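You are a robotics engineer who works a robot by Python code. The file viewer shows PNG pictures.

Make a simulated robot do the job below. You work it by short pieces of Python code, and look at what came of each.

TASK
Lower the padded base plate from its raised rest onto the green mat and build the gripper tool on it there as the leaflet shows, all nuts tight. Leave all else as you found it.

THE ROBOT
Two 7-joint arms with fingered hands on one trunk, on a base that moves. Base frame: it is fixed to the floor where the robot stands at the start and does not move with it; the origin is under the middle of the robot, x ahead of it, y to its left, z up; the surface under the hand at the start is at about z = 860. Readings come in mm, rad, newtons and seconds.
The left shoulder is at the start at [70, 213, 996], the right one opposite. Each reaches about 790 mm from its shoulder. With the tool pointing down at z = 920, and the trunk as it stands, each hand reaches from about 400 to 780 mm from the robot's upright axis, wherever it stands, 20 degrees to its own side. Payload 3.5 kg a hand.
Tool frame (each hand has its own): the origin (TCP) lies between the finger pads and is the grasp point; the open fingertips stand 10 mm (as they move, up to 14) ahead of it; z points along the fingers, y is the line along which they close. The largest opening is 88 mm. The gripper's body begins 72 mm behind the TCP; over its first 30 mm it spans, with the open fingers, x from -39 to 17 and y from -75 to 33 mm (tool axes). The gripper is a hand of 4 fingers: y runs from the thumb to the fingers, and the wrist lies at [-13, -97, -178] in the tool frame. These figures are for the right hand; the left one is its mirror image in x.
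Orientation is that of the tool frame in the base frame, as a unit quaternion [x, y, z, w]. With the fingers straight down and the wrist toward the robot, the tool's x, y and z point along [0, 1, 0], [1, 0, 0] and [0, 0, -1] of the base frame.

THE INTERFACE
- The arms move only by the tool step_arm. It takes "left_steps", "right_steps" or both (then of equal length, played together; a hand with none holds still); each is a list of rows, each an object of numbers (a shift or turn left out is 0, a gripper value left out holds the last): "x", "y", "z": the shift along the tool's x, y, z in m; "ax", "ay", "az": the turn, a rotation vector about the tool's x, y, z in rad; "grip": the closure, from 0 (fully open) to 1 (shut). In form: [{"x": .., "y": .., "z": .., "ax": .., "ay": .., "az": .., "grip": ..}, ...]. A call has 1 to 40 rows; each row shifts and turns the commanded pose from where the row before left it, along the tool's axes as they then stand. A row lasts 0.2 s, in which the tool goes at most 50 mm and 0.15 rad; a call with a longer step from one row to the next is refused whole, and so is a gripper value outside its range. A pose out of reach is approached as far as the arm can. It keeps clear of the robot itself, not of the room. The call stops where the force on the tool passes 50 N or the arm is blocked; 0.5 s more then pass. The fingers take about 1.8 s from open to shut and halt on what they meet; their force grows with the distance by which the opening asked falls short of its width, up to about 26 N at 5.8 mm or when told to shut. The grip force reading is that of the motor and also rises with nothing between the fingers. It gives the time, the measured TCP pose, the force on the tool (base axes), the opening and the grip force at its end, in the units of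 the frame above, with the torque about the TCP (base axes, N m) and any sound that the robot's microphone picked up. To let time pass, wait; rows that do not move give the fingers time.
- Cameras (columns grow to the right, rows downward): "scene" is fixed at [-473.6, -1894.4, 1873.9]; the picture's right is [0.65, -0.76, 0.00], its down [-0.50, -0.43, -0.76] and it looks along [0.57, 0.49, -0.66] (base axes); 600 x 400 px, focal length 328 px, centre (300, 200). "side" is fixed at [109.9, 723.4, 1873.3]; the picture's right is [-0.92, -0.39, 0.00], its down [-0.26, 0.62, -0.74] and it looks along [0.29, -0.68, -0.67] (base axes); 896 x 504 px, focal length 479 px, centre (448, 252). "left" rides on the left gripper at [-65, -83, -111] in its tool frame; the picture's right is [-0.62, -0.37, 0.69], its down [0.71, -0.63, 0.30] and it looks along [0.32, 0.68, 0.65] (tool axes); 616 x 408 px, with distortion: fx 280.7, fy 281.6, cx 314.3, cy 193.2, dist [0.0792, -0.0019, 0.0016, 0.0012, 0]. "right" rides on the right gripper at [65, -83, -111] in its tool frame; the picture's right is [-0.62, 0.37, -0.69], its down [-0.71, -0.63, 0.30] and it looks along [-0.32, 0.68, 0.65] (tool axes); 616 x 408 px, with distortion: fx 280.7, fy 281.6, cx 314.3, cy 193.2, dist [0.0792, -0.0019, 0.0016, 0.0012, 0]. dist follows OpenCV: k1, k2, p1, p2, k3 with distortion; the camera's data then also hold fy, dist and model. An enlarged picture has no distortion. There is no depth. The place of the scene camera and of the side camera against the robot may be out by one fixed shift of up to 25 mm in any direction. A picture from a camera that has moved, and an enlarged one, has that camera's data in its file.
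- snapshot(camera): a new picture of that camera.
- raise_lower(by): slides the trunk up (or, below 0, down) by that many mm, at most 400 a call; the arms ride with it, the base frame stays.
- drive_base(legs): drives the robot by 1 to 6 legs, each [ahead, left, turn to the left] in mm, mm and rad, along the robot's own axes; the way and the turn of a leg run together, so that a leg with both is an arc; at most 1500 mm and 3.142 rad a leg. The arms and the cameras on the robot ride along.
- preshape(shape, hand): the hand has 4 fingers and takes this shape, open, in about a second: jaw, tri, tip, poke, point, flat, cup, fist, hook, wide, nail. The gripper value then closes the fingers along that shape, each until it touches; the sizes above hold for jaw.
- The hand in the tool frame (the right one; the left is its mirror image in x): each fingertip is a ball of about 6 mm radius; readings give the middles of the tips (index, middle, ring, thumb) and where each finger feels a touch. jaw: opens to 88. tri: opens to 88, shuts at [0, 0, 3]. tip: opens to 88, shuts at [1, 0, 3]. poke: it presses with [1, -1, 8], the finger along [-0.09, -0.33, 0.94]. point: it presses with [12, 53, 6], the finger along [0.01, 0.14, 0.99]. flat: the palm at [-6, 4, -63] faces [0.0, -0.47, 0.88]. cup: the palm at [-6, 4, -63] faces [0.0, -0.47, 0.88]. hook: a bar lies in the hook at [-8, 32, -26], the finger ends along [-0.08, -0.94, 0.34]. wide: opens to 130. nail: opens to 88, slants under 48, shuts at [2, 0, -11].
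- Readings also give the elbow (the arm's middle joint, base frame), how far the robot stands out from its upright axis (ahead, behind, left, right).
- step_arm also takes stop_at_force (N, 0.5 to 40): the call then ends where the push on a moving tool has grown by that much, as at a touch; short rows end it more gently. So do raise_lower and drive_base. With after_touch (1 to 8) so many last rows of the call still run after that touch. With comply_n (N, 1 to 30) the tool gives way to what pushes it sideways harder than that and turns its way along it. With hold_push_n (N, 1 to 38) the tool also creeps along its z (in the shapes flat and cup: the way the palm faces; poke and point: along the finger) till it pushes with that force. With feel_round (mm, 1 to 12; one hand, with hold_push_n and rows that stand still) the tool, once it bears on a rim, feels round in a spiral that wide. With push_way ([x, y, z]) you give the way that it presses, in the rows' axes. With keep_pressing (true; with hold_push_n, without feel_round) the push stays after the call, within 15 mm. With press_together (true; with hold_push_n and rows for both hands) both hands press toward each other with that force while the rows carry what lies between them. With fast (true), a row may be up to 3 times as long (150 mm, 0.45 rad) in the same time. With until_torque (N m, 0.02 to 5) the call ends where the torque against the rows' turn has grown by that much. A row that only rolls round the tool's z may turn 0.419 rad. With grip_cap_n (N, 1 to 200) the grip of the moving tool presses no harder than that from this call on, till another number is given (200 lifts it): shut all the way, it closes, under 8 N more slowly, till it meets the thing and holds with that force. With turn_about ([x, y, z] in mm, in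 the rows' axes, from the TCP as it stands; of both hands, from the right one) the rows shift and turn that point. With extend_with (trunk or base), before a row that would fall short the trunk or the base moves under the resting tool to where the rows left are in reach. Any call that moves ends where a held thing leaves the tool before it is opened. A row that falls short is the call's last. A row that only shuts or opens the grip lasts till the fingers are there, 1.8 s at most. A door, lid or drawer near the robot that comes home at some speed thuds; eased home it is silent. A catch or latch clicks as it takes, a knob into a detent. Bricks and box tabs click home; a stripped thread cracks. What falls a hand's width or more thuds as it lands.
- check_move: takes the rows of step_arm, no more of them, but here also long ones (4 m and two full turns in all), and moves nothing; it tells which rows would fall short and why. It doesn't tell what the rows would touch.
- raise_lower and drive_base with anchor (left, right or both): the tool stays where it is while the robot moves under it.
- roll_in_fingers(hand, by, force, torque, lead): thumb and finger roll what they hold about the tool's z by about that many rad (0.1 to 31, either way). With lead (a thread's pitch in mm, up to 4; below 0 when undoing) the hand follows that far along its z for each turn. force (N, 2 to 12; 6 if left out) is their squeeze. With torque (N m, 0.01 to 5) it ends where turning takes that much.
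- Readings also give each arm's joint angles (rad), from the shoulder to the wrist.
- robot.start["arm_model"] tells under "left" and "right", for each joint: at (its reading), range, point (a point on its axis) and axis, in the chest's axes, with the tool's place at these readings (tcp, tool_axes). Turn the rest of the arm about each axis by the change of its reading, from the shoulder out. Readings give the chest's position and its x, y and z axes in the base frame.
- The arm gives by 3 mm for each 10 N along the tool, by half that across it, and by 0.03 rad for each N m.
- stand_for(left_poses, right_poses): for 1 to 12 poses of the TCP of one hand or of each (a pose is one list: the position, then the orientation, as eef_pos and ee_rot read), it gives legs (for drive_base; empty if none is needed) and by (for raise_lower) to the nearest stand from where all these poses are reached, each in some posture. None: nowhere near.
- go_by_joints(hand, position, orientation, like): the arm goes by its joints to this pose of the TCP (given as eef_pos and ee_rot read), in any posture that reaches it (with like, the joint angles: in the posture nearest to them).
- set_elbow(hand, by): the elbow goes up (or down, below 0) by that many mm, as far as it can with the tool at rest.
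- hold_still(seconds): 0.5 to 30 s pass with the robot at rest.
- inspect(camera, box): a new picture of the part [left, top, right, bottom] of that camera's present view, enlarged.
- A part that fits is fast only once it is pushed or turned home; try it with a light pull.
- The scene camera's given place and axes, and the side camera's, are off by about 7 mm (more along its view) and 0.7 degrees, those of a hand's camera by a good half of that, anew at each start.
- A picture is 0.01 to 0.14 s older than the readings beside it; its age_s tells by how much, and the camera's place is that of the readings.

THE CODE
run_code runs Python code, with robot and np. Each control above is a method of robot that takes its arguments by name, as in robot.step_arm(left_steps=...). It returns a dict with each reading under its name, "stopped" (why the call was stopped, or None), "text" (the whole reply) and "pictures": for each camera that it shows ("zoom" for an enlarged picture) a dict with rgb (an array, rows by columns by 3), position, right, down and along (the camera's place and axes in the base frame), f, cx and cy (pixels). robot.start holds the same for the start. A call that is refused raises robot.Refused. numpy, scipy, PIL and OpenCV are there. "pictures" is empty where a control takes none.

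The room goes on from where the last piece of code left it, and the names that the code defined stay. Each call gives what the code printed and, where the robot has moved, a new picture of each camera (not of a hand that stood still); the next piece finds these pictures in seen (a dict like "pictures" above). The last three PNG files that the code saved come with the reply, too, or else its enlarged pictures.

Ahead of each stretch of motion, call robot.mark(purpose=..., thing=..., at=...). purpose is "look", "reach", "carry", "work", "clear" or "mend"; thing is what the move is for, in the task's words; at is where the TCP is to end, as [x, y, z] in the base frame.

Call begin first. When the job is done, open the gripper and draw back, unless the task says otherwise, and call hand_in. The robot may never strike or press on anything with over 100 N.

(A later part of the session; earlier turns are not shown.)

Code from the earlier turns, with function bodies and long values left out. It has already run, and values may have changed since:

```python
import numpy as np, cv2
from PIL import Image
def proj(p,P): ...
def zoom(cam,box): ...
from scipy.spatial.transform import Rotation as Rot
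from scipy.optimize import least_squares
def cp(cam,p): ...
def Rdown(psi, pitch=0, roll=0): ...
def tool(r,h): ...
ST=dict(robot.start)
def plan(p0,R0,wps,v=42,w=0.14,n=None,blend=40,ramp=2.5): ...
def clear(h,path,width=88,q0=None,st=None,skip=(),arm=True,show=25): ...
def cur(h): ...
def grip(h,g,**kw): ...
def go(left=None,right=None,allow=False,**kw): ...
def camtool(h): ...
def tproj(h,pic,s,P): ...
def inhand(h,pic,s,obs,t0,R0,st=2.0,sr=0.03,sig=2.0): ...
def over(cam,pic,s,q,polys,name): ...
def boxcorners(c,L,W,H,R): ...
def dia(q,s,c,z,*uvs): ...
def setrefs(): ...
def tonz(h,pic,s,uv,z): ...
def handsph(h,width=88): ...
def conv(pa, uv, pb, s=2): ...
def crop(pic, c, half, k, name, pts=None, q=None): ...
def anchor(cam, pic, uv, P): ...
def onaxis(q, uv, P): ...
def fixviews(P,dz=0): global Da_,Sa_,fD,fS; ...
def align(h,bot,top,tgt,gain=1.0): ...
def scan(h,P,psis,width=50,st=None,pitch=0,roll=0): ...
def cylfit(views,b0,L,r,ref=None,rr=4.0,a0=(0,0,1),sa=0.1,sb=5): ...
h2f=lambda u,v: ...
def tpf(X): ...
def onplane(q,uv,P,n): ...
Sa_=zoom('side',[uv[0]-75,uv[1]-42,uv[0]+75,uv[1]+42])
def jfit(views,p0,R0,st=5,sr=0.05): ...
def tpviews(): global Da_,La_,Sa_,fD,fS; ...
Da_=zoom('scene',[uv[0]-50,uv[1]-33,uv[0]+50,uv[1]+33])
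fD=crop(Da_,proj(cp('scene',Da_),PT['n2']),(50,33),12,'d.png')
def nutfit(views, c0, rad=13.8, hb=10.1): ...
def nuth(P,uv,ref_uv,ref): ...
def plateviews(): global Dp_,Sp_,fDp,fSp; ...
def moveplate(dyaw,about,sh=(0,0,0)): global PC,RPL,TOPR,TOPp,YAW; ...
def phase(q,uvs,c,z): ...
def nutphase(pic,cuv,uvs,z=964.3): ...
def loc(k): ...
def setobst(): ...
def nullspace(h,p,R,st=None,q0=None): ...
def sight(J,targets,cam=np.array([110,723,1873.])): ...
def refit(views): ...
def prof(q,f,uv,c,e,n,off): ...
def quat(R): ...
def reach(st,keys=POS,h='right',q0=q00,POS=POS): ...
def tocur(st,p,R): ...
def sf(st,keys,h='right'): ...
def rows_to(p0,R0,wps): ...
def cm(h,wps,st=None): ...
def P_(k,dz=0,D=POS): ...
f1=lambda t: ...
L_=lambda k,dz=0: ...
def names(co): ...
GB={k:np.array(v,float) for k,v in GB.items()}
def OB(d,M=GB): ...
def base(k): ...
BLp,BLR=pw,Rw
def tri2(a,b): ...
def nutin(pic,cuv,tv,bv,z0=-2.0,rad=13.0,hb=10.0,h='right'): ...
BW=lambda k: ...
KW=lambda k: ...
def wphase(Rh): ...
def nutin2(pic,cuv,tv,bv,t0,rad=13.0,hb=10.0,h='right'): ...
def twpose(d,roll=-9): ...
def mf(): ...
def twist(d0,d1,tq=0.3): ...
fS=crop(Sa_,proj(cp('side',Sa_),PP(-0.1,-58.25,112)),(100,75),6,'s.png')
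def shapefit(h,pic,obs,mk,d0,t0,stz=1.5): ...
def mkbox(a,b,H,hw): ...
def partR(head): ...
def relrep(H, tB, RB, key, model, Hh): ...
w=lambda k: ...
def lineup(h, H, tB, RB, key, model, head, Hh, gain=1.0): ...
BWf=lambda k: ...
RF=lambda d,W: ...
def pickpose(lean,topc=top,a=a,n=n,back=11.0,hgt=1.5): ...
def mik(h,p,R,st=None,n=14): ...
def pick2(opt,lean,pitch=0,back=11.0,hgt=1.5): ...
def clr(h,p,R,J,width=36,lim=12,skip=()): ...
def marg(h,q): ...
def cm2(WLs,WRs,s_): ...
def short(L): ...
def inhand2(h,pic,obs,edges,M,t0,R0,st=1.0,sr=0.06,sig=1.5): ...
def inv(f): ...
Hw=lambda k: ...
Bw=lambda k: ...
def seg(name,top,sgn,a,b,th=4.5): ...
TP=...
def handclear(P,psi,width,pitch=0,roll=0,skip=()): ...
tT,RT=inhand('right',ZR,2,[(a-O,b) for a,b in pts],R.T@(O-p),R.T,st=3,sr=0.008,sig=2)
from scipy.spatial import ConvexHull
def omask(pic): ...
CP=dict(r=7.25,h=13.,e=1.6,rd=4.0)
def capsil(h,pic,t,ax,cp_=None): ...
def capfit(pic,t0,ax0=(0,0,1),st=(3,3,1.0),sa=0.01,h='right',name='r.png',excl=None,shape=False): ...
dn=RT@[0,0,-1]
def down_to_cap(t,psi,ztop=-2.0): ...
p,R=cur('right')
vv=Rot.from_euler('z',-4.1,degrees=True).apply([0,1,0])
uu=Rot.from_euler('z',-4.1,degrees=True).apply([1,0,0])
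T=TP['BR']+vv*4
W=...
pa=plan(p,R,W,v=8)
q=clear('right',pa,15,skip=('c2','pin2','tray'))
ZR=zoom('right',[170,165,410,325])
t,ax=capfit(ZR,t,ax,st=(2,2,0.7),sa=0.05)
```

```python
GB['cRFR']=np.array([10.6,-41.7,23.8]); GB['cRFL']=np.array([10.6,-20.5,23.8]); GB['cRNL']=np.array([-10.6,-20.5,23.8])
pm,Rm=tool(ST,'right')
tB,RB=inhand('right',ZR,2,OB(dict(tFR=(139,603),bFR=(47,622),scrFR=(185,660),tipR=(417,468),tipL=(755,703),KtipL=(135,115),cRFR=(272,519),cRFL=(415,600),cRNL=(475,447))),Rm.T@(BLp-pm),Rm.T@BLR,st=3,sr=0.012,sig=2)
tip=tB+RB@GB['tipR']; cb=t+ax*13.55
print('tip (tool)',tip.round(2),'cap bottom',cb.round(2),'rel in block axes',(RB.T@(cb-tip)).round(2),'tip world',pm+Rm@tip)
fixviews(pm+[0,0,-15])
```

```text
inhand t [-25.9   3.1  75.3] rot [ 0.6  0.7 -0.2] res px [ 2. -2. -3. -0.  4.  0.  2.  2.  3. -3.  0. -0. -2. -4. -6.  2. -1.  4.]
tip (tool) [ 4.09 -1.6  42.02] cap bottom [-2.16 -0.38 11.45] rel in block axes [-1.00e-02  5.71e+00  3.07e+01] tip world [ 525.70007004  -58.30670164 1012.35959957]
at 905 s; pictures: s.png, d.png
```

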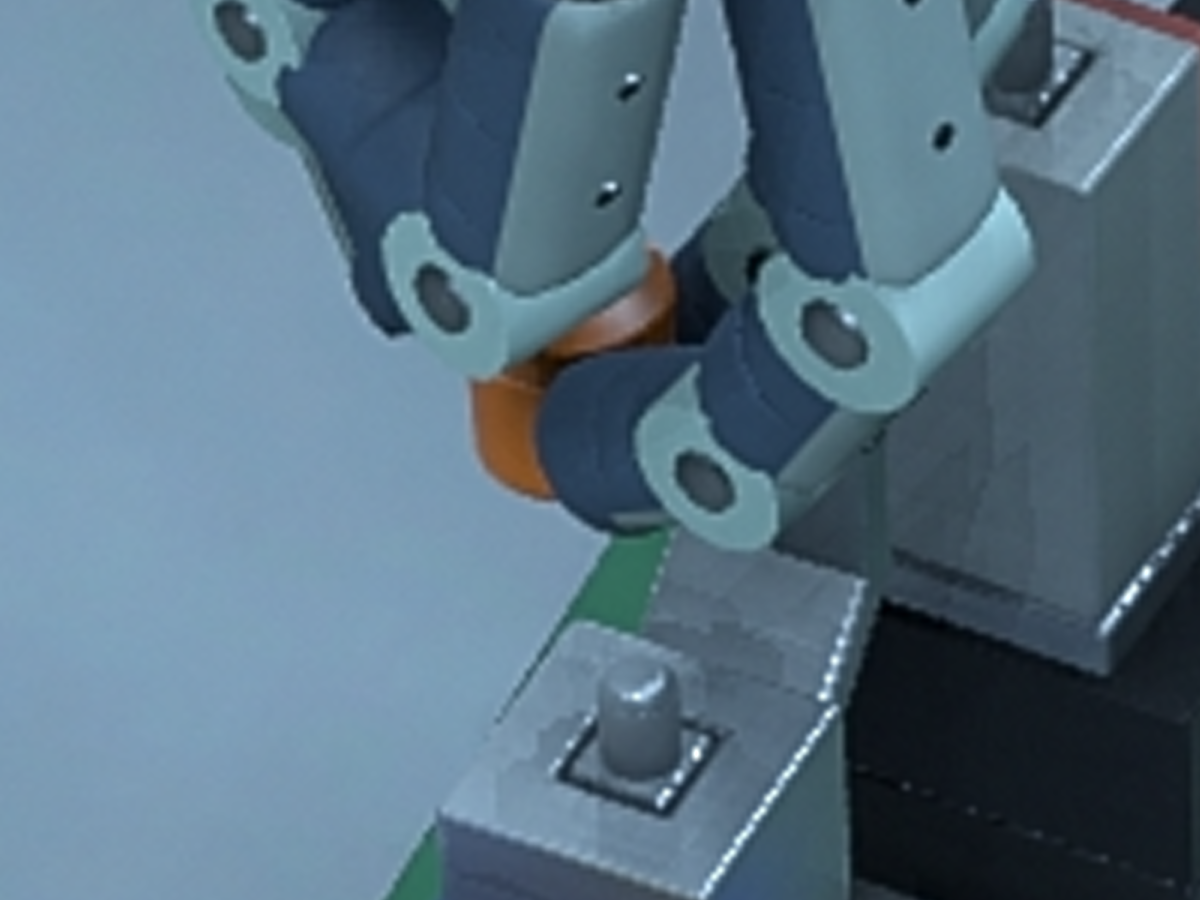

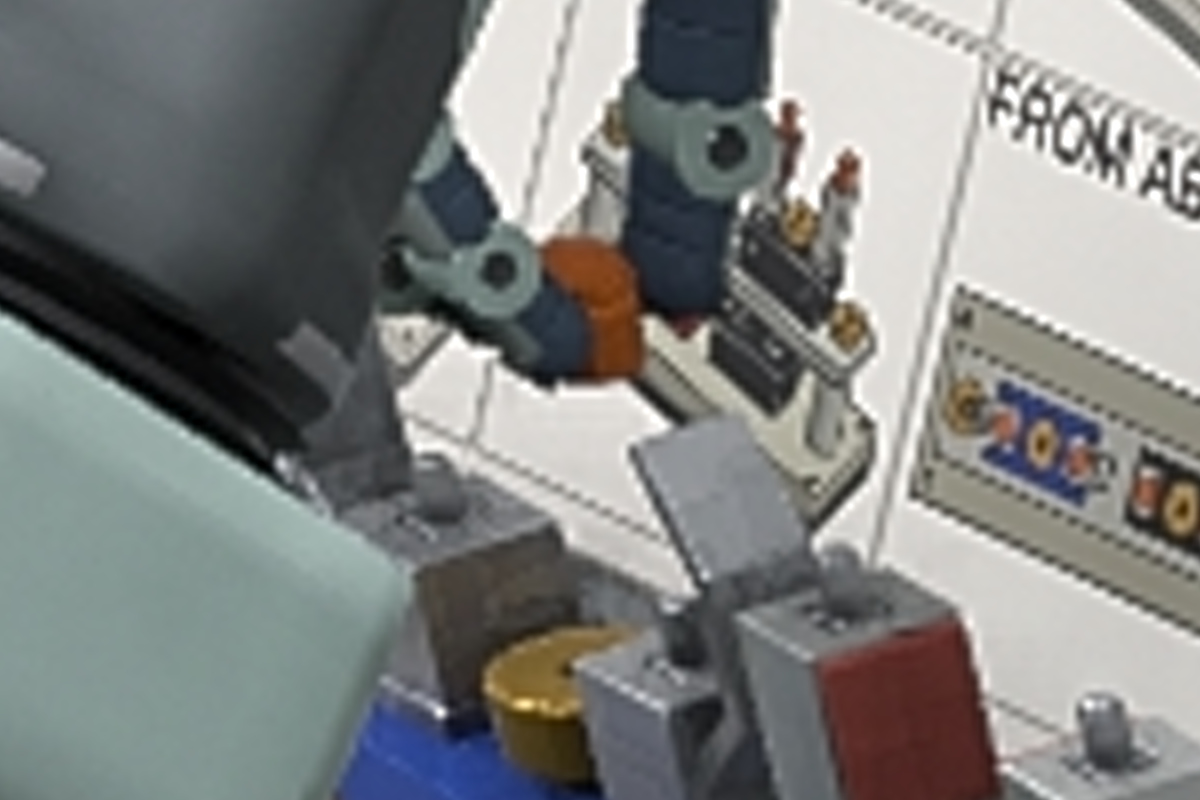

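```python
def omask2(pic,s):
    a=pic['rgb'].astype(np.float32); a=cv2.resize(a,None,fx=s,fy=s,interpolation=cv2.INTER_CUBIC); a=cv2.GaussianBlur(a,(0,0),0.5*s)
    return a
def bpoints(pic,s,c,rad,thr=None):
    a=omask2(pic,s); sc=(a[...,0]-a[...,2])/(a[...,0]+a[...,2]+20)
    m=((sc>(0.25 if thr is None else thr))&((a[...,0]-a[...,1])>0.2*a[...,0])&(a[...,1]>1.15*a[...,2])).astype(np.uint8)
    yy,xx=np.mgrid[:m.shape[0],:m.shape[1]]; m&=(np.hypot(xx-c[0],yy-c[1])<rad).astype(np.uint8)
    B=np.vstack([k[:,0] for k in cv2.findContours(m,cv2.RETR_EXTERNAL,cv2.CHAIN_APPROX_NONE)[0] if len(k)>20]).astype(float)
    Hh=ConvexHull(B); return (B[(B@Hh.equations[:,:2].T+Hh.equations[:,2]).max(1)>-1.5]+0.5)/s-0.5
def capring(t,ax):
    c=CP; ax=np.array(ax)/np.linalg.norm(ax); u=np.cross(ax,[0,1,0]); u/=np.linalg.norm(u); v=np.cross(ax,u); th=np.linspace(0,2*np.pi,72,endpoint=False)
    ring=np.cos(th)[:,None]*u+np.sin(th)[:,None]*v
    return np.vstack([t+ring*c['rd'],t+ax*c['e']+ring*c['r'],t+ax*c['h']+ring*c['r']])
def overlay(t,ax,refT,refW,uvS,uvD):
    # draw the cap (tool frame) in the side and scene crops, anchored at a reference point (tool frame refT, seen at uvS / uvD)
    pm,Rm=tool(ST,'right'); out=[]
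    for nm,Z,f,uv,fn in (('side',Sa_,fS,uvS,'s.png'),('scene',Da_,fD,uvD,'d.png')):
        if uv is None: continue
        q=cp(nm,Z); iv=inv(f); P=refW+(capring(t,ax)-refT)@Rm.T
        U=np.array([iv(proj(q,x)) for x in P])+(np.array(uv)-iv(proj(q,refW)))
        im=np.ascontiguousarray(np.array(Image.open(fn).convert('RGB')))
        for k in (1,2): cv2.polylines(im,[np.round(U[72*k:72*k+72]).astype(np.int32)],True,(0,255,0),1)
        cv2.polylines(im,[np.round(U[ConvexHull(U).vertices]).astype(np.int32)],True,(255,255,0),1)
        Image.fromarray(im).save(fn.replace('.png','o.png'))
overlay(t,ax,tip,pm+Rm@tip,(639,678),(682,607))
Z3=zoom('right',[270,225,330,265]); t3,ax3=capfit(Z3,t,ax,st=(2,2,0.7),sa=0.08)
```

```text
cap top [-0.98 -1.76 -2.32] axis [-0.056  0.108  0.993] rms 1.83 sd [0.19 0.26 0.22] [0.5 0.9]
at 905 s; pictures: so.png, do.png, r.png
```

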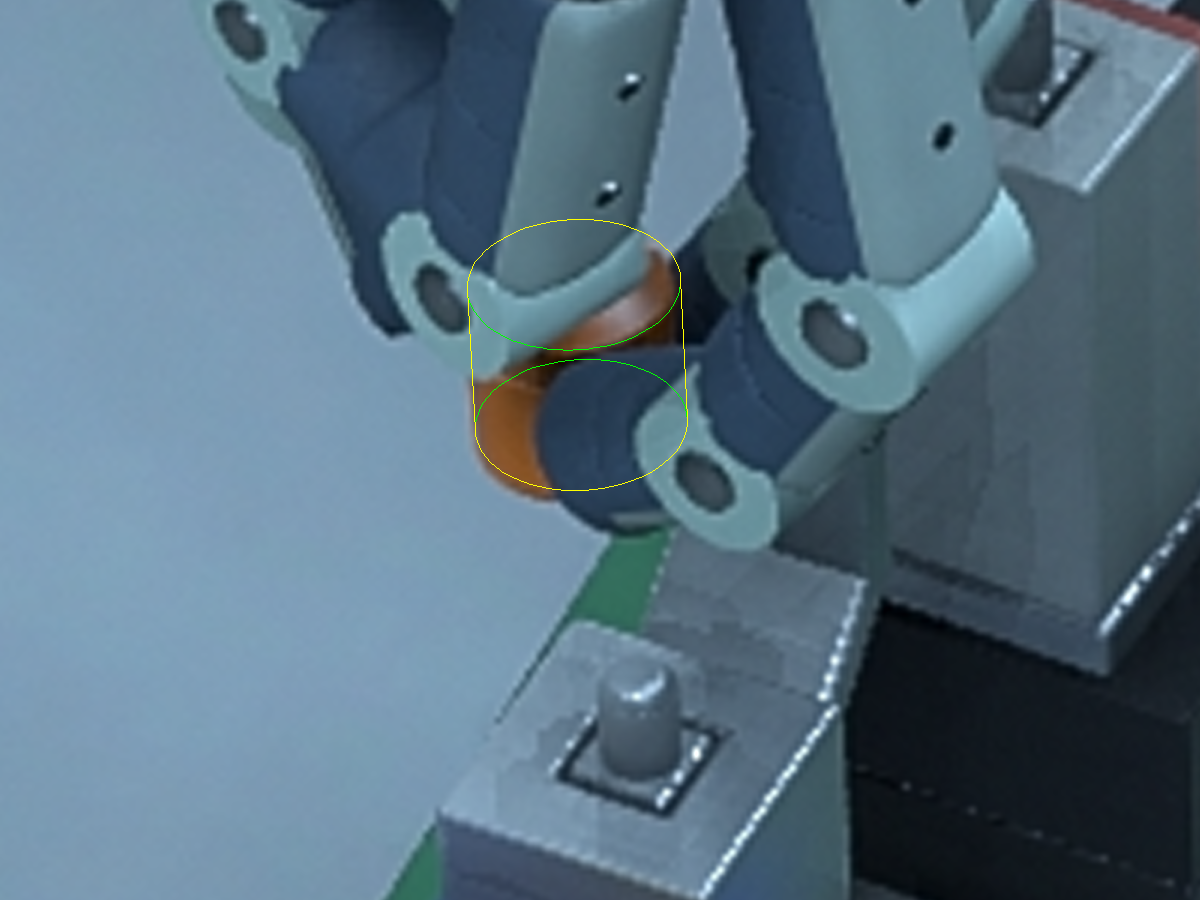

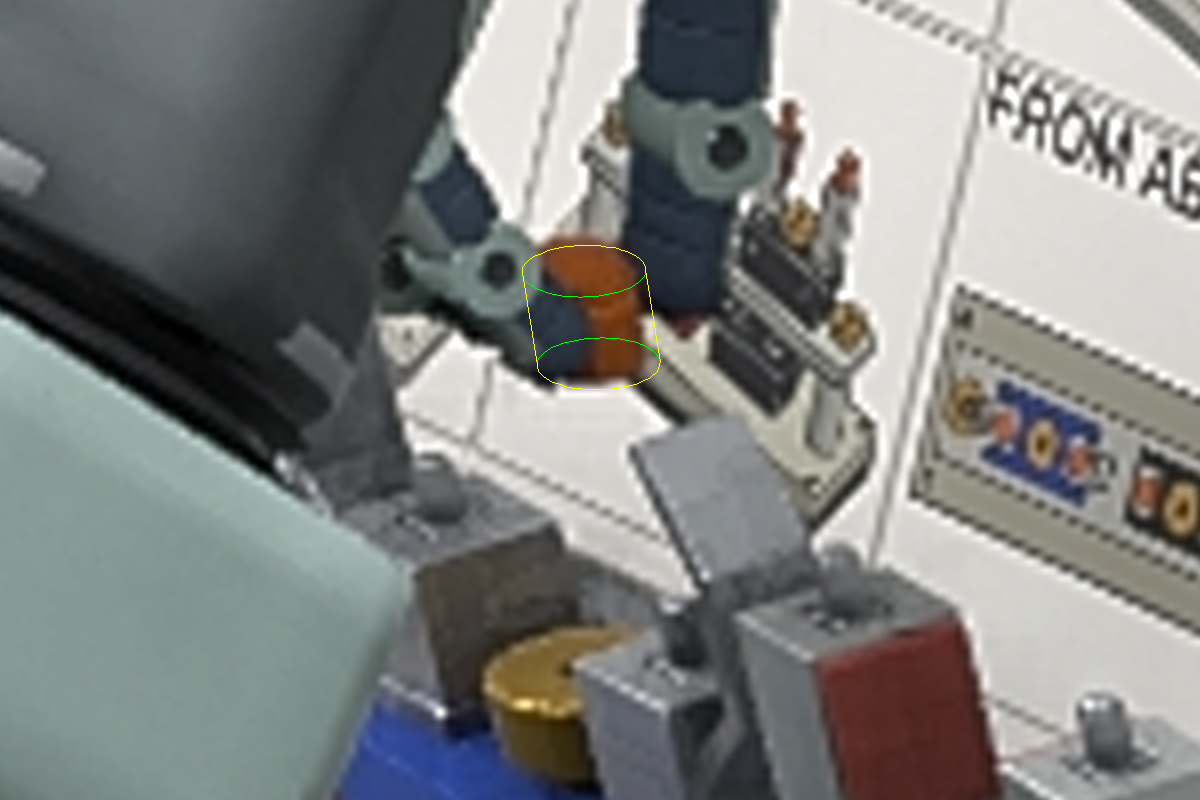

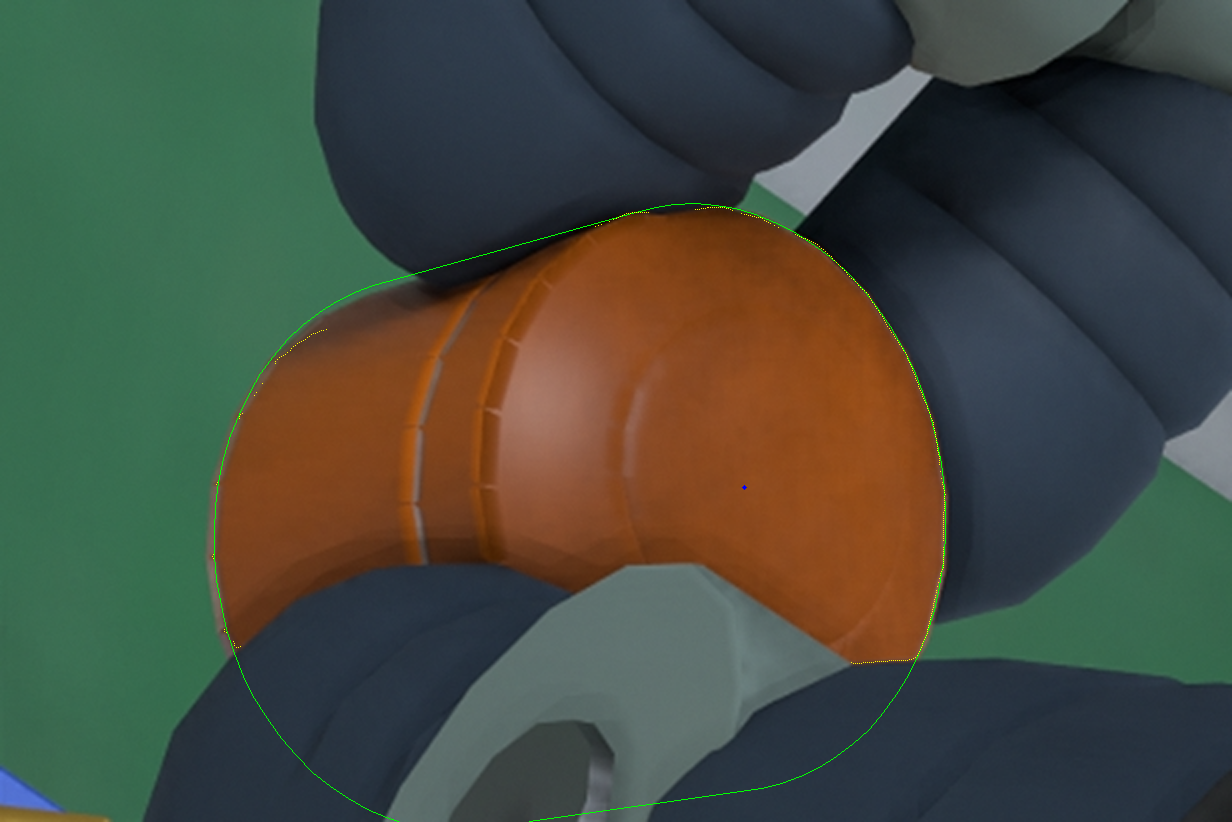

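```python
def capline(t,ax,tip,psi,up=None):
    # tip: post tip in the tool frame. returns f(d,du,dv): tool pose with the cap upright, its bottom d above the tip
    pm,Rm=tool(ST,'right'); p,R=cur('right'); tipw=p+Rm@tip
    ax=np.array(ax)/np.linalg.norm(ax); k=np.cross(ax,[0,0,1.]); Ra=Rot.from_rotvec(k/max(np.linalg.norm(k),1e-9)*np.arccos(ax[2])).as_matrix()
    Rt=Rdown(psi)@Ra; cb=np.array(t)+ax*CP['h']
    return lambda d,du=0,dv=0:(tipw+uu*du+vv*dv+[0,0,d]-Rt@cb,Rt)
t=np.array([-1.2,-1.4,-2.1]); ax=np.array([-0.085,0.075,1.]); ax/=np.linalg.norm(ax)
F=capline(t,ax,tip,168)
p,R=cur('right'); W=[F(17,0,4.5),F(5,0,0)]
off=np.array(TP['BR'])-(p+tool(ST,'right')[1]@tip)
pa=[(a[0]+off,a[1]) for a in plan(p,R,W+[F(-9)],v=2,blend=5)]; clear('right',pa,9,skip=('BtipR',),show=12)
r=go(right=W,v=4.5,blend=5,stop_at_force=2.0,allow=True)
ZR=zoom('right',[200,190,350,290])
t,ax=capfit(ZR,t,ax,st=(2,2,0.5),sa=0.05)
fixviews(TP['BR']+[0,0,5])
```

```text
right ikerr 0.0 {'BRa1': (6, 'tip', 22), 'BRa2': (7, 'tip', 17), 'BRa3': (3, 'thumb', 21), 'hkR': (1, 'tip', 22)}
t=906.7 stopped=None
  right p=[ 524.9  -57.9 1028.5] psi=167.6 zdir=[ 0.055 -0.091 -0.994] F=[0.4, 1.4, 0.1] M=[-0.04, -0.03, -0.01] w=7.5 gf=5.5
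  > right_touch: [[4.4, 3.3, 2.8], [-6.2, 5.2, 2.8], -, [-1.0, -7.8, 2.9]]
  > right joints allow a turn about the tool's z of: [2.967, -0.698]
cap top [-1.31 -1.54 -1.57] axis [-0.068  0.15   0.986] rms 2.66 sd [0.32 0.43 0.47] [1.4 1.6]
at 907 s; pictures: scene, right, side, r.png, s.png, d.png
```

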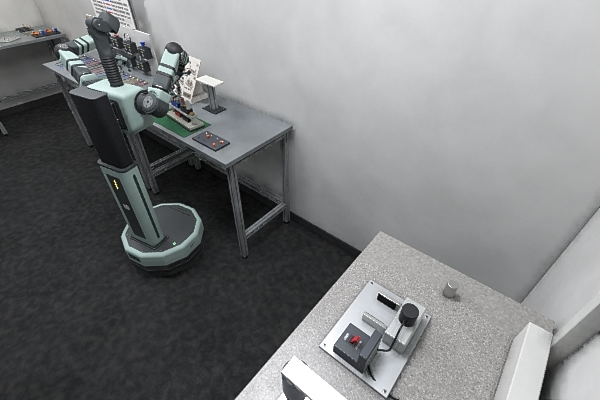

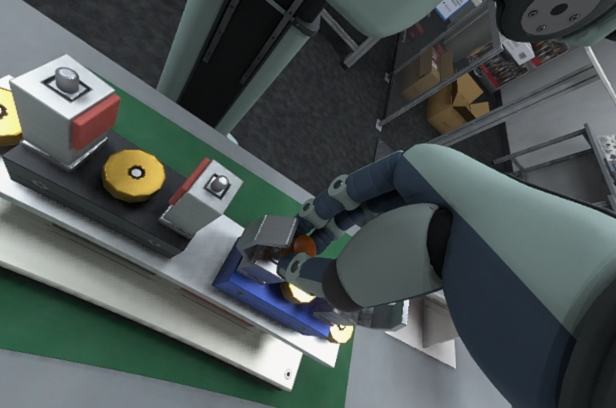

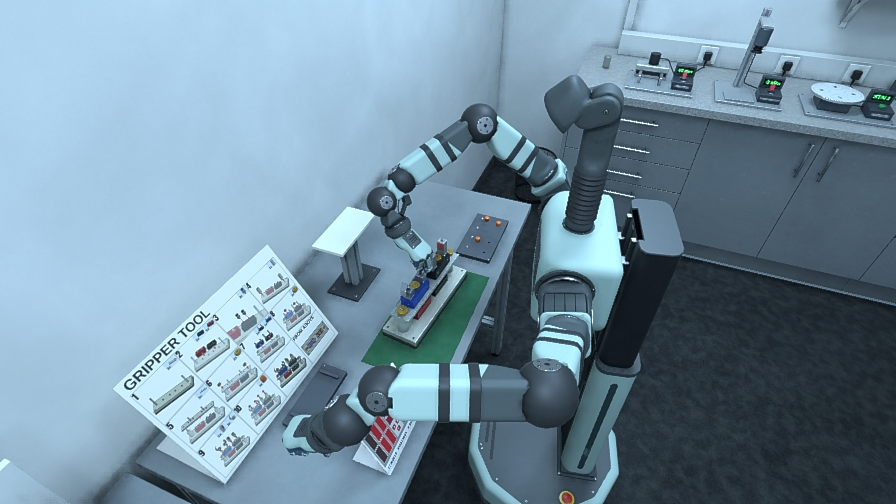

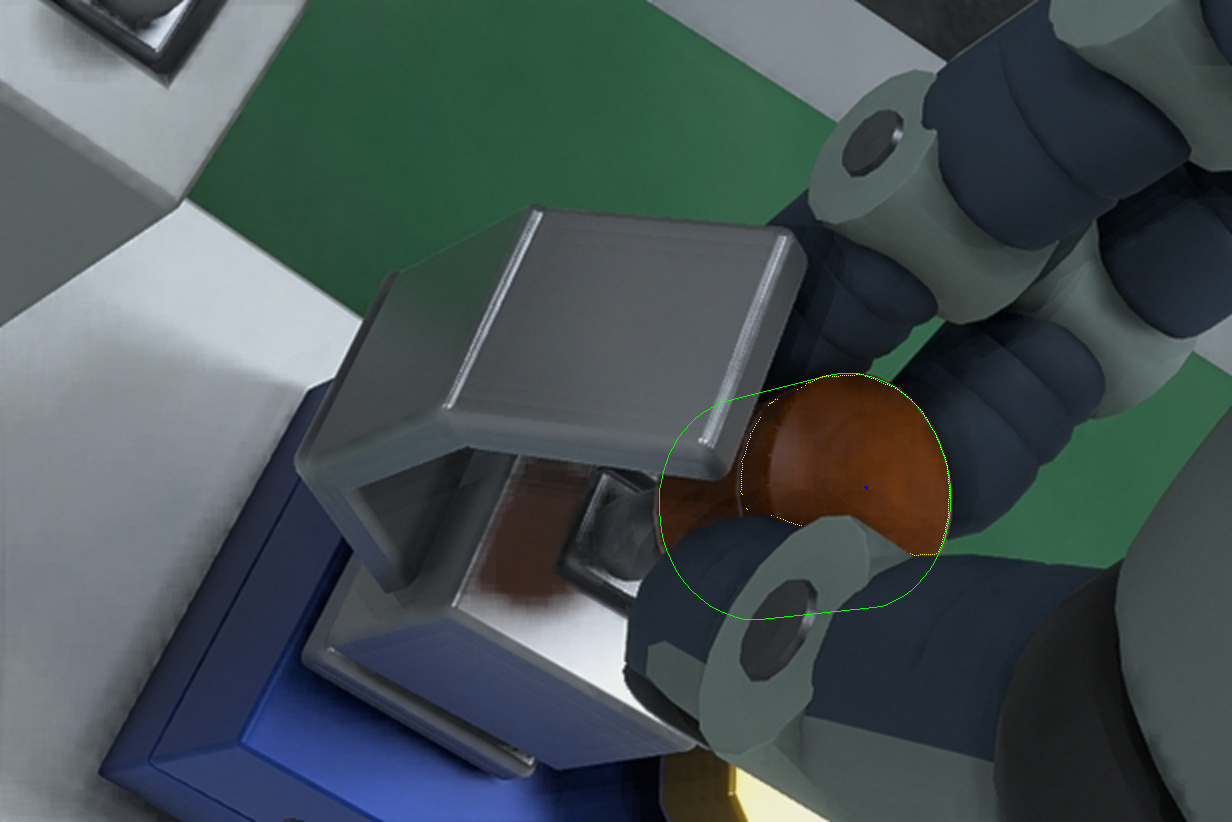

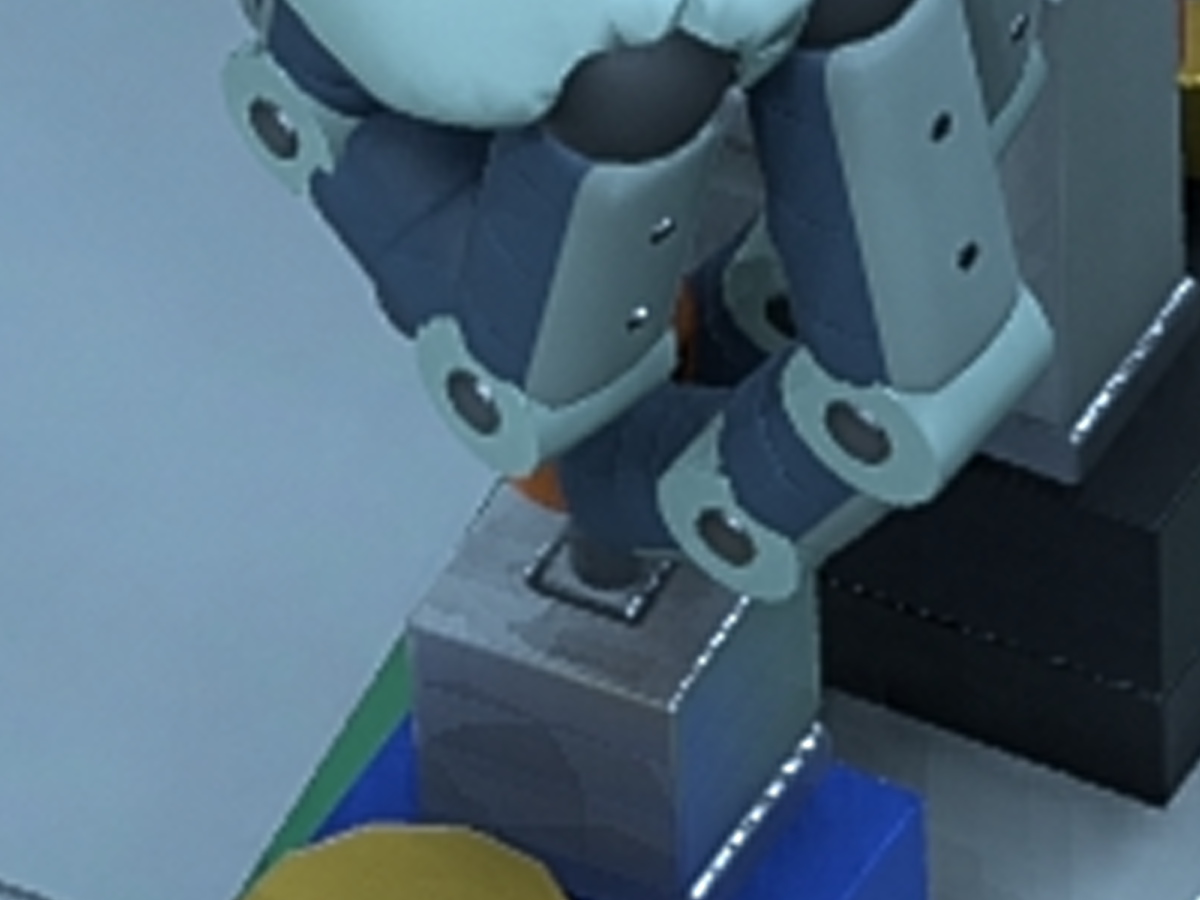

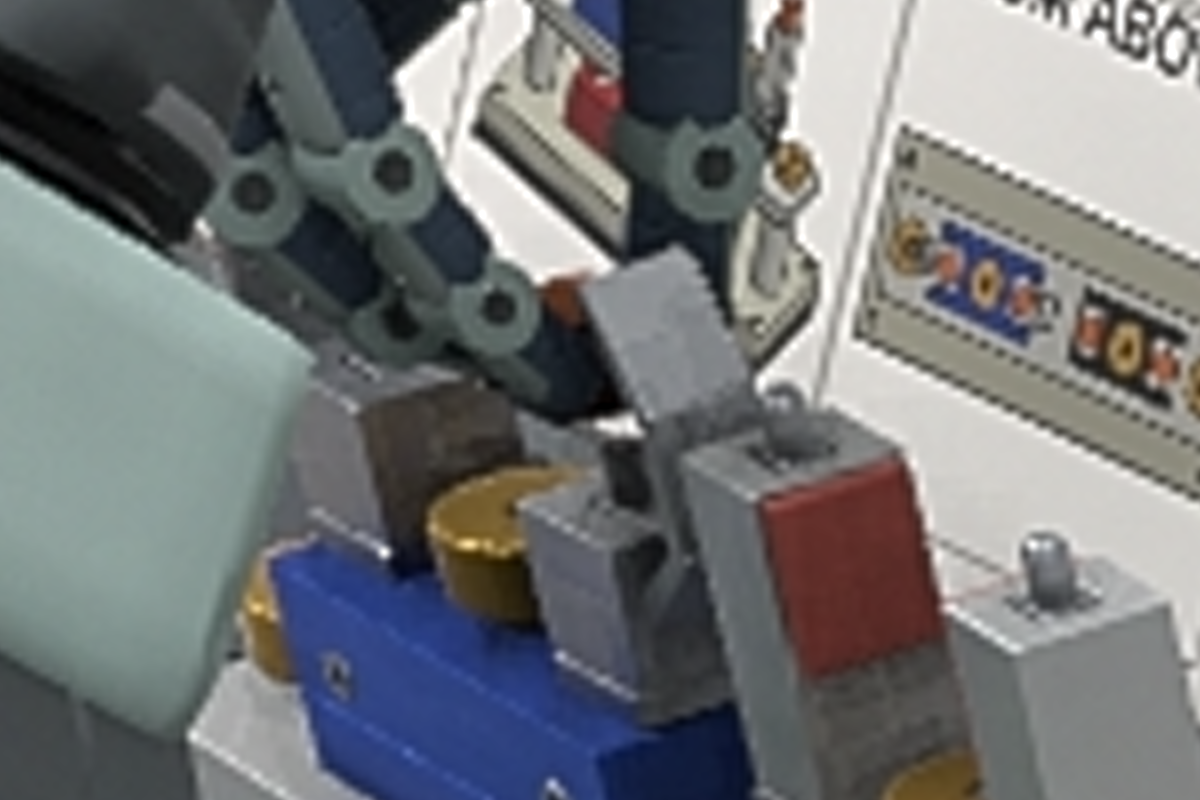

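```python
t=np.array([-1.2,-1.4,-2.1]); ax=np.array([-0.085,0.075,1.]); ax/=np.linalg.norm(ax)
ZW=zoom('right',[170,165,410,325])
pm,Rm=tool(ST,'right')
GB['hRFR']=np.array([5,-36.1,23.8])
tB,RB=inhand('right',ZR,2,OB(dict(tFR=(243,745),bFR=(101,772),cRFR=(455,605),hRFR=(558,572))),Rm.T@(BLp-pm),Rm.T@BLR,st=3,sr=0.012,sig=3)
tip=tB+RB@GB['tipR']; cb=t+ax*13.55
print('tip (tool)',tip.round(2),'cap bottom',cb.round(2),'rel in block axes',(RB.T@(cb-tip)).round(2),'tip world',pm+Rm@tip)
U,H=capsil('right',ZW,t,ax); im=np.ascontiguousarray(cv2.resize(ZW['rgb'],None,fx=2,fy=2,interpolation=cv2.INTER_CUBIC)); im=(255*(im/255.)**0.6).astype(np.uint8)
cv2.polylines(im,[np.round(U[H.vertices]).astype(np.int32)],True,(0,255,0),1)
for k in ['tFR','bFR','scrFR','tipR','tipL','KtipL','cRFR','cRFL','hRFR']: cv2.circle(im,tuple(np.round(tproj('right',ZW,2,tB+RB@GB[k])[0]).astype(int)),3,(255,0,255),1)
Image.fromarray(im).save('r.png')
# side anchor: cube's near-left top corner
overlay(t,ax,tB+RB@GB['cRNL'],pm+Rm@(tB+RB@GB['cRNL']),(673,711),(612,549) if False else None)
```

```text
inhand t [-33.5   5.1  43.4] rot [-0.3  0.6  0.3] res px [ 4.  1. -1. -0. -1. -1. -2. -1.]
tip (tool) [-0.73 -2.11 13.34] cap bottom [-2.34 -0.39 11.36] rel in block axes [-1.59  1.99  1.72] tip world [ 527.8545412   -58.85454897 1015.33935103]
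at 907 s; pictures: r.png, so.png
```

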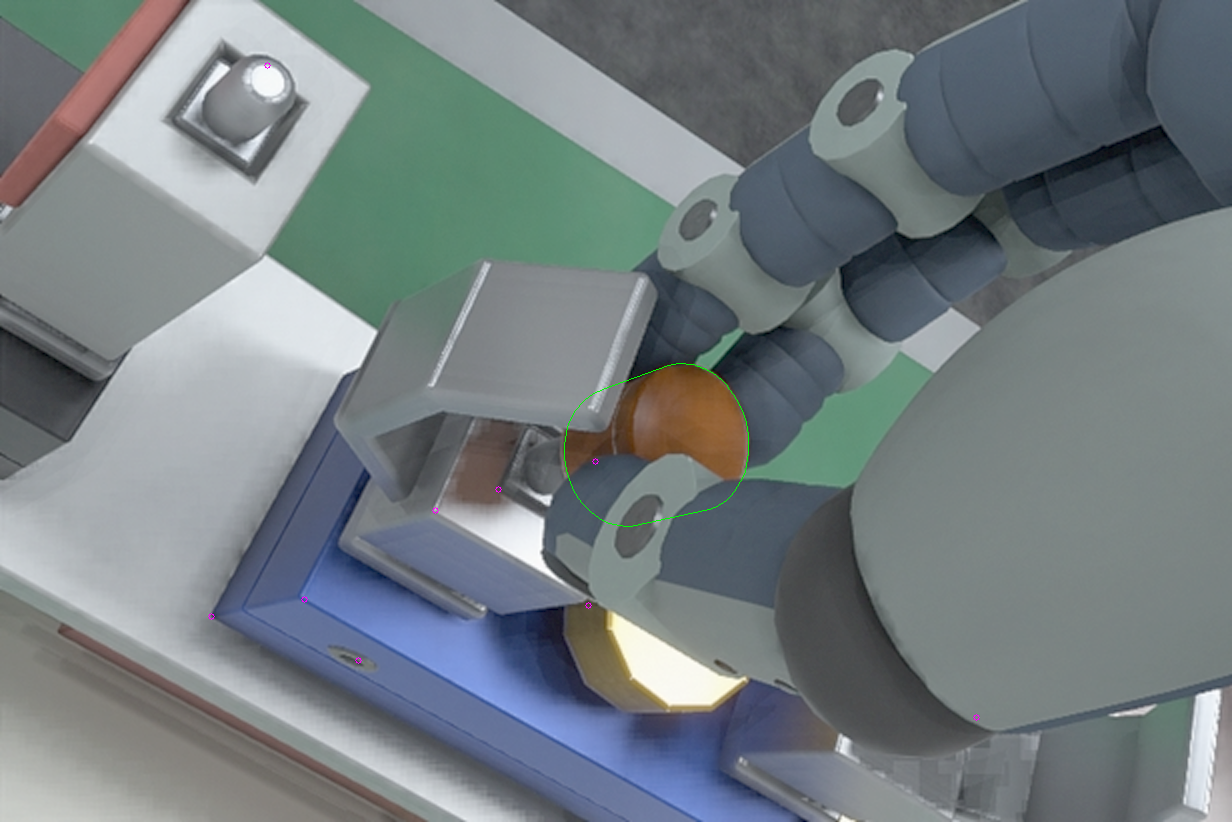

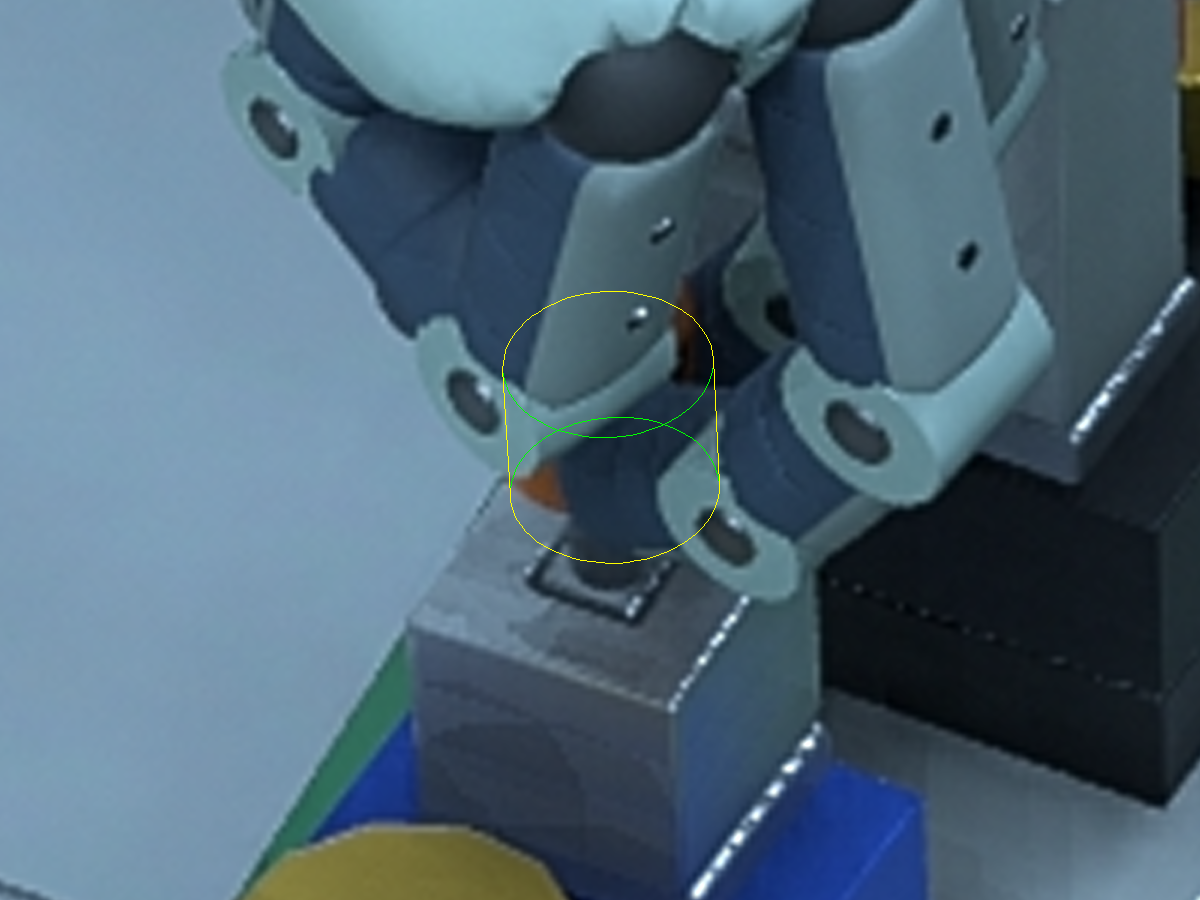

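```python
def blockfit(pic,obs,bp,bR,M=GB,stz=0.7,sig=2.0,sr=0.012):
    pm,Rm=tool(ST,'right'); t0=Rm.T@(bp-pm); R0=Rm.T@bR
    X=np.array([M[k] for k in obs],float); U=np.array(list(obs.values()),float)
    def res(x):
        R=Rot.from_rotvec(x[3:]).as_matrix()@R0
        return np.r_[((tproj('right',pic,2,X@R.T+t0+Rm.T@x[:3])-U)/sig).ravel(),x[:3]/[3,3,stz],x[3:]/sr]
    so=least_squares(res,np.zeros(6),x_scale=[1,1,1,.01,.01,.01]); x=so.x
    print('block shift (world)',x[:3].round(1),'rot',np.degrees(x[3:]).round(1),'res px',(so.fun[:-6]*sig).round(0))
    return t0+Rm.T@x[:3],Rot.from_rotvec(x[3:]).as_matrix()@R0
tB,RB=blockfit(ZW,dict(tFR=(303,598),bFR=(211,616),scrFR=(353,657),KtipL=(268,80),cRFR=(434,510),hRFR=(498,490)),BLp-[0,0,0.6],BLR)
tip=tB+RB@GB['tipR']
print('tip (tool)',tip.round(2),'cap bottom',cb.round(2),'rel in block axes',(RB.T@(cb-tip)).round(2),'tip world',pm+Rm@tip)
overlay(t,ax,tB+RB@GB['cRNL'],pm+Rm@(tB+RB@GB['cRNL']),(673,711),(611,548))
```

```text
block shift (world) [ 0.9 -1.6 -0.4] rot [-0.1  1.  -0.4] res px [ 1.  1. -1. -1.  4.  1.  0. -1. -1.  1. -3. -0.]
tip (tool) [-1.57 -0.98 15.76] cap bottom [-2.34 -0.39 11.36] rel in block axes [-0.74  1.16  4.29] tip world [ 527.06599753  -58.02492697 1012.78112269]
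at 907 s; pictures: so.png, do.png
```

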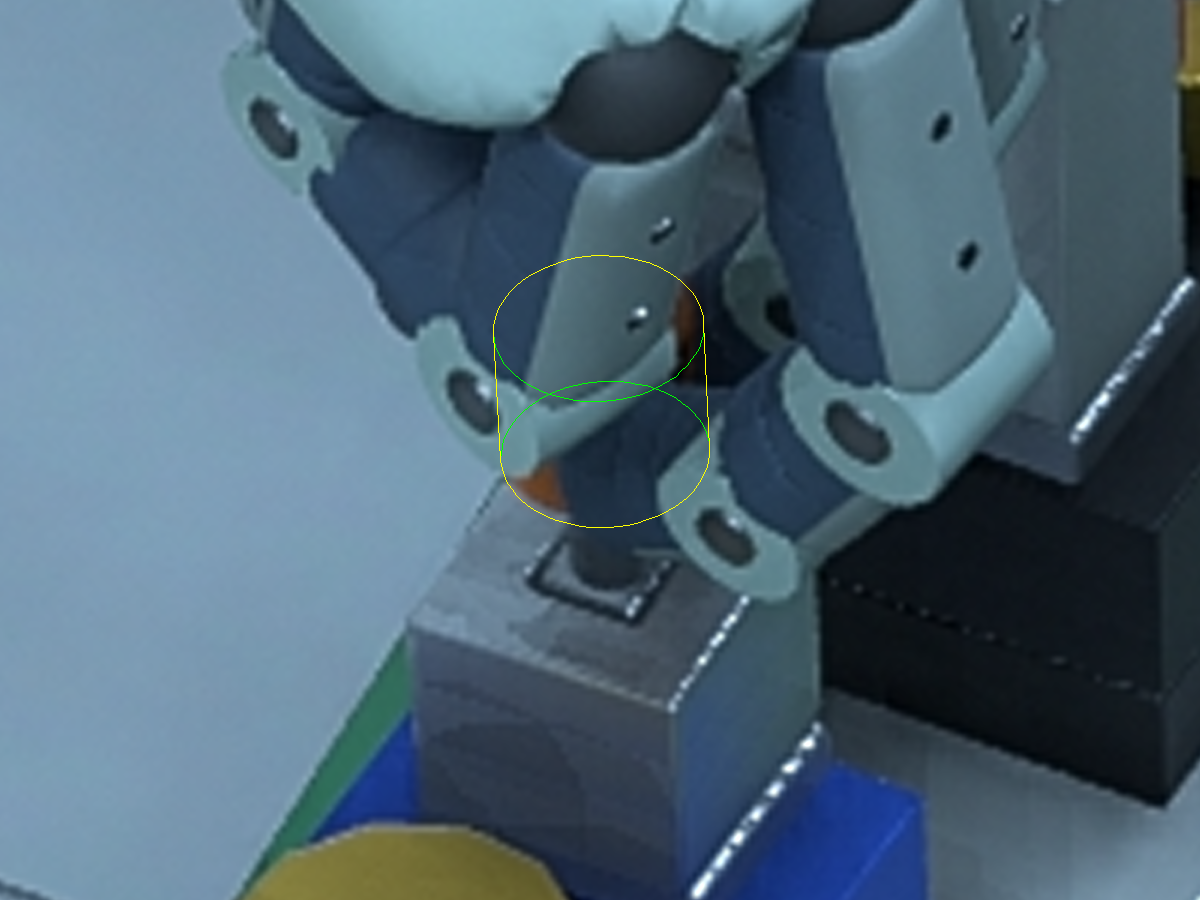

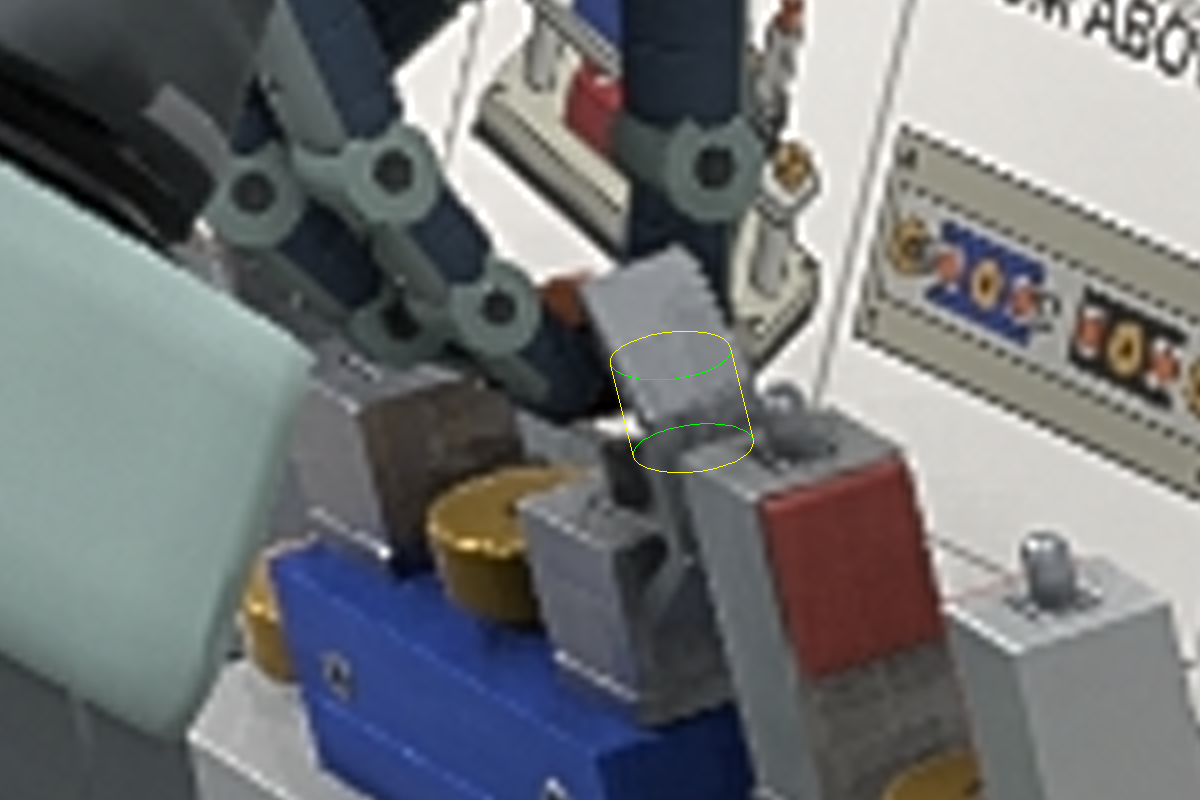

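```python
o,_=camtool('right'); tip=tip+0.7*(tip-o)/(tip-o)[2]
print((RB.T@(cb-tip)).round(2))
F=capline(t,ax,tip,168); p,R=cur('right')
robot.mark(purpose='work',thing='push the first orange cap onto the post',at=[float(x) for x in F(-9)[0]])
z0=ST['right_eef_pos'][2]
r=go(right=[F(2.5),F(-10.5)],v=1.8,blend=1,stop_at_force=5,allow=True)
print('went down',z0-ST['right_eef_pos'][2])
ZW=zoom('right',[200,190,350,290]); im=cv2.resize(ZW['rgb'],None,fx=2,fy=2,interpolation=cv2.INTER_CUBIC); Image.fromarray((255*(im/255.)**0.6).astype(np.uint8)).save('r.png')
fixviews(TP['BR']+[0,0,5])
```

```text
[-0.4   0.77  5.04]
t=909.4 stopped=None
  right p=[ 523.9  -60.5 1015.8] psi=167.8 zdir=[ 0.055 -0.091 -0.994] F=[-0.3, -0.7, 3.2] M=[0.04, 0.02, -0.01] w=6.9 gf=6.0
  > right_touch: [[5.2, 3.5, 2.4], [-5.6, 5.5, 6.8], -, [-0.4, -8.3, 0.1]]
  > right joints allow a turn about the tool's z of: [2.967, -0.698]
went down 12.700000000000045
at 909 s; pictures: scene, right, side, r.png, s.png, d.png
```

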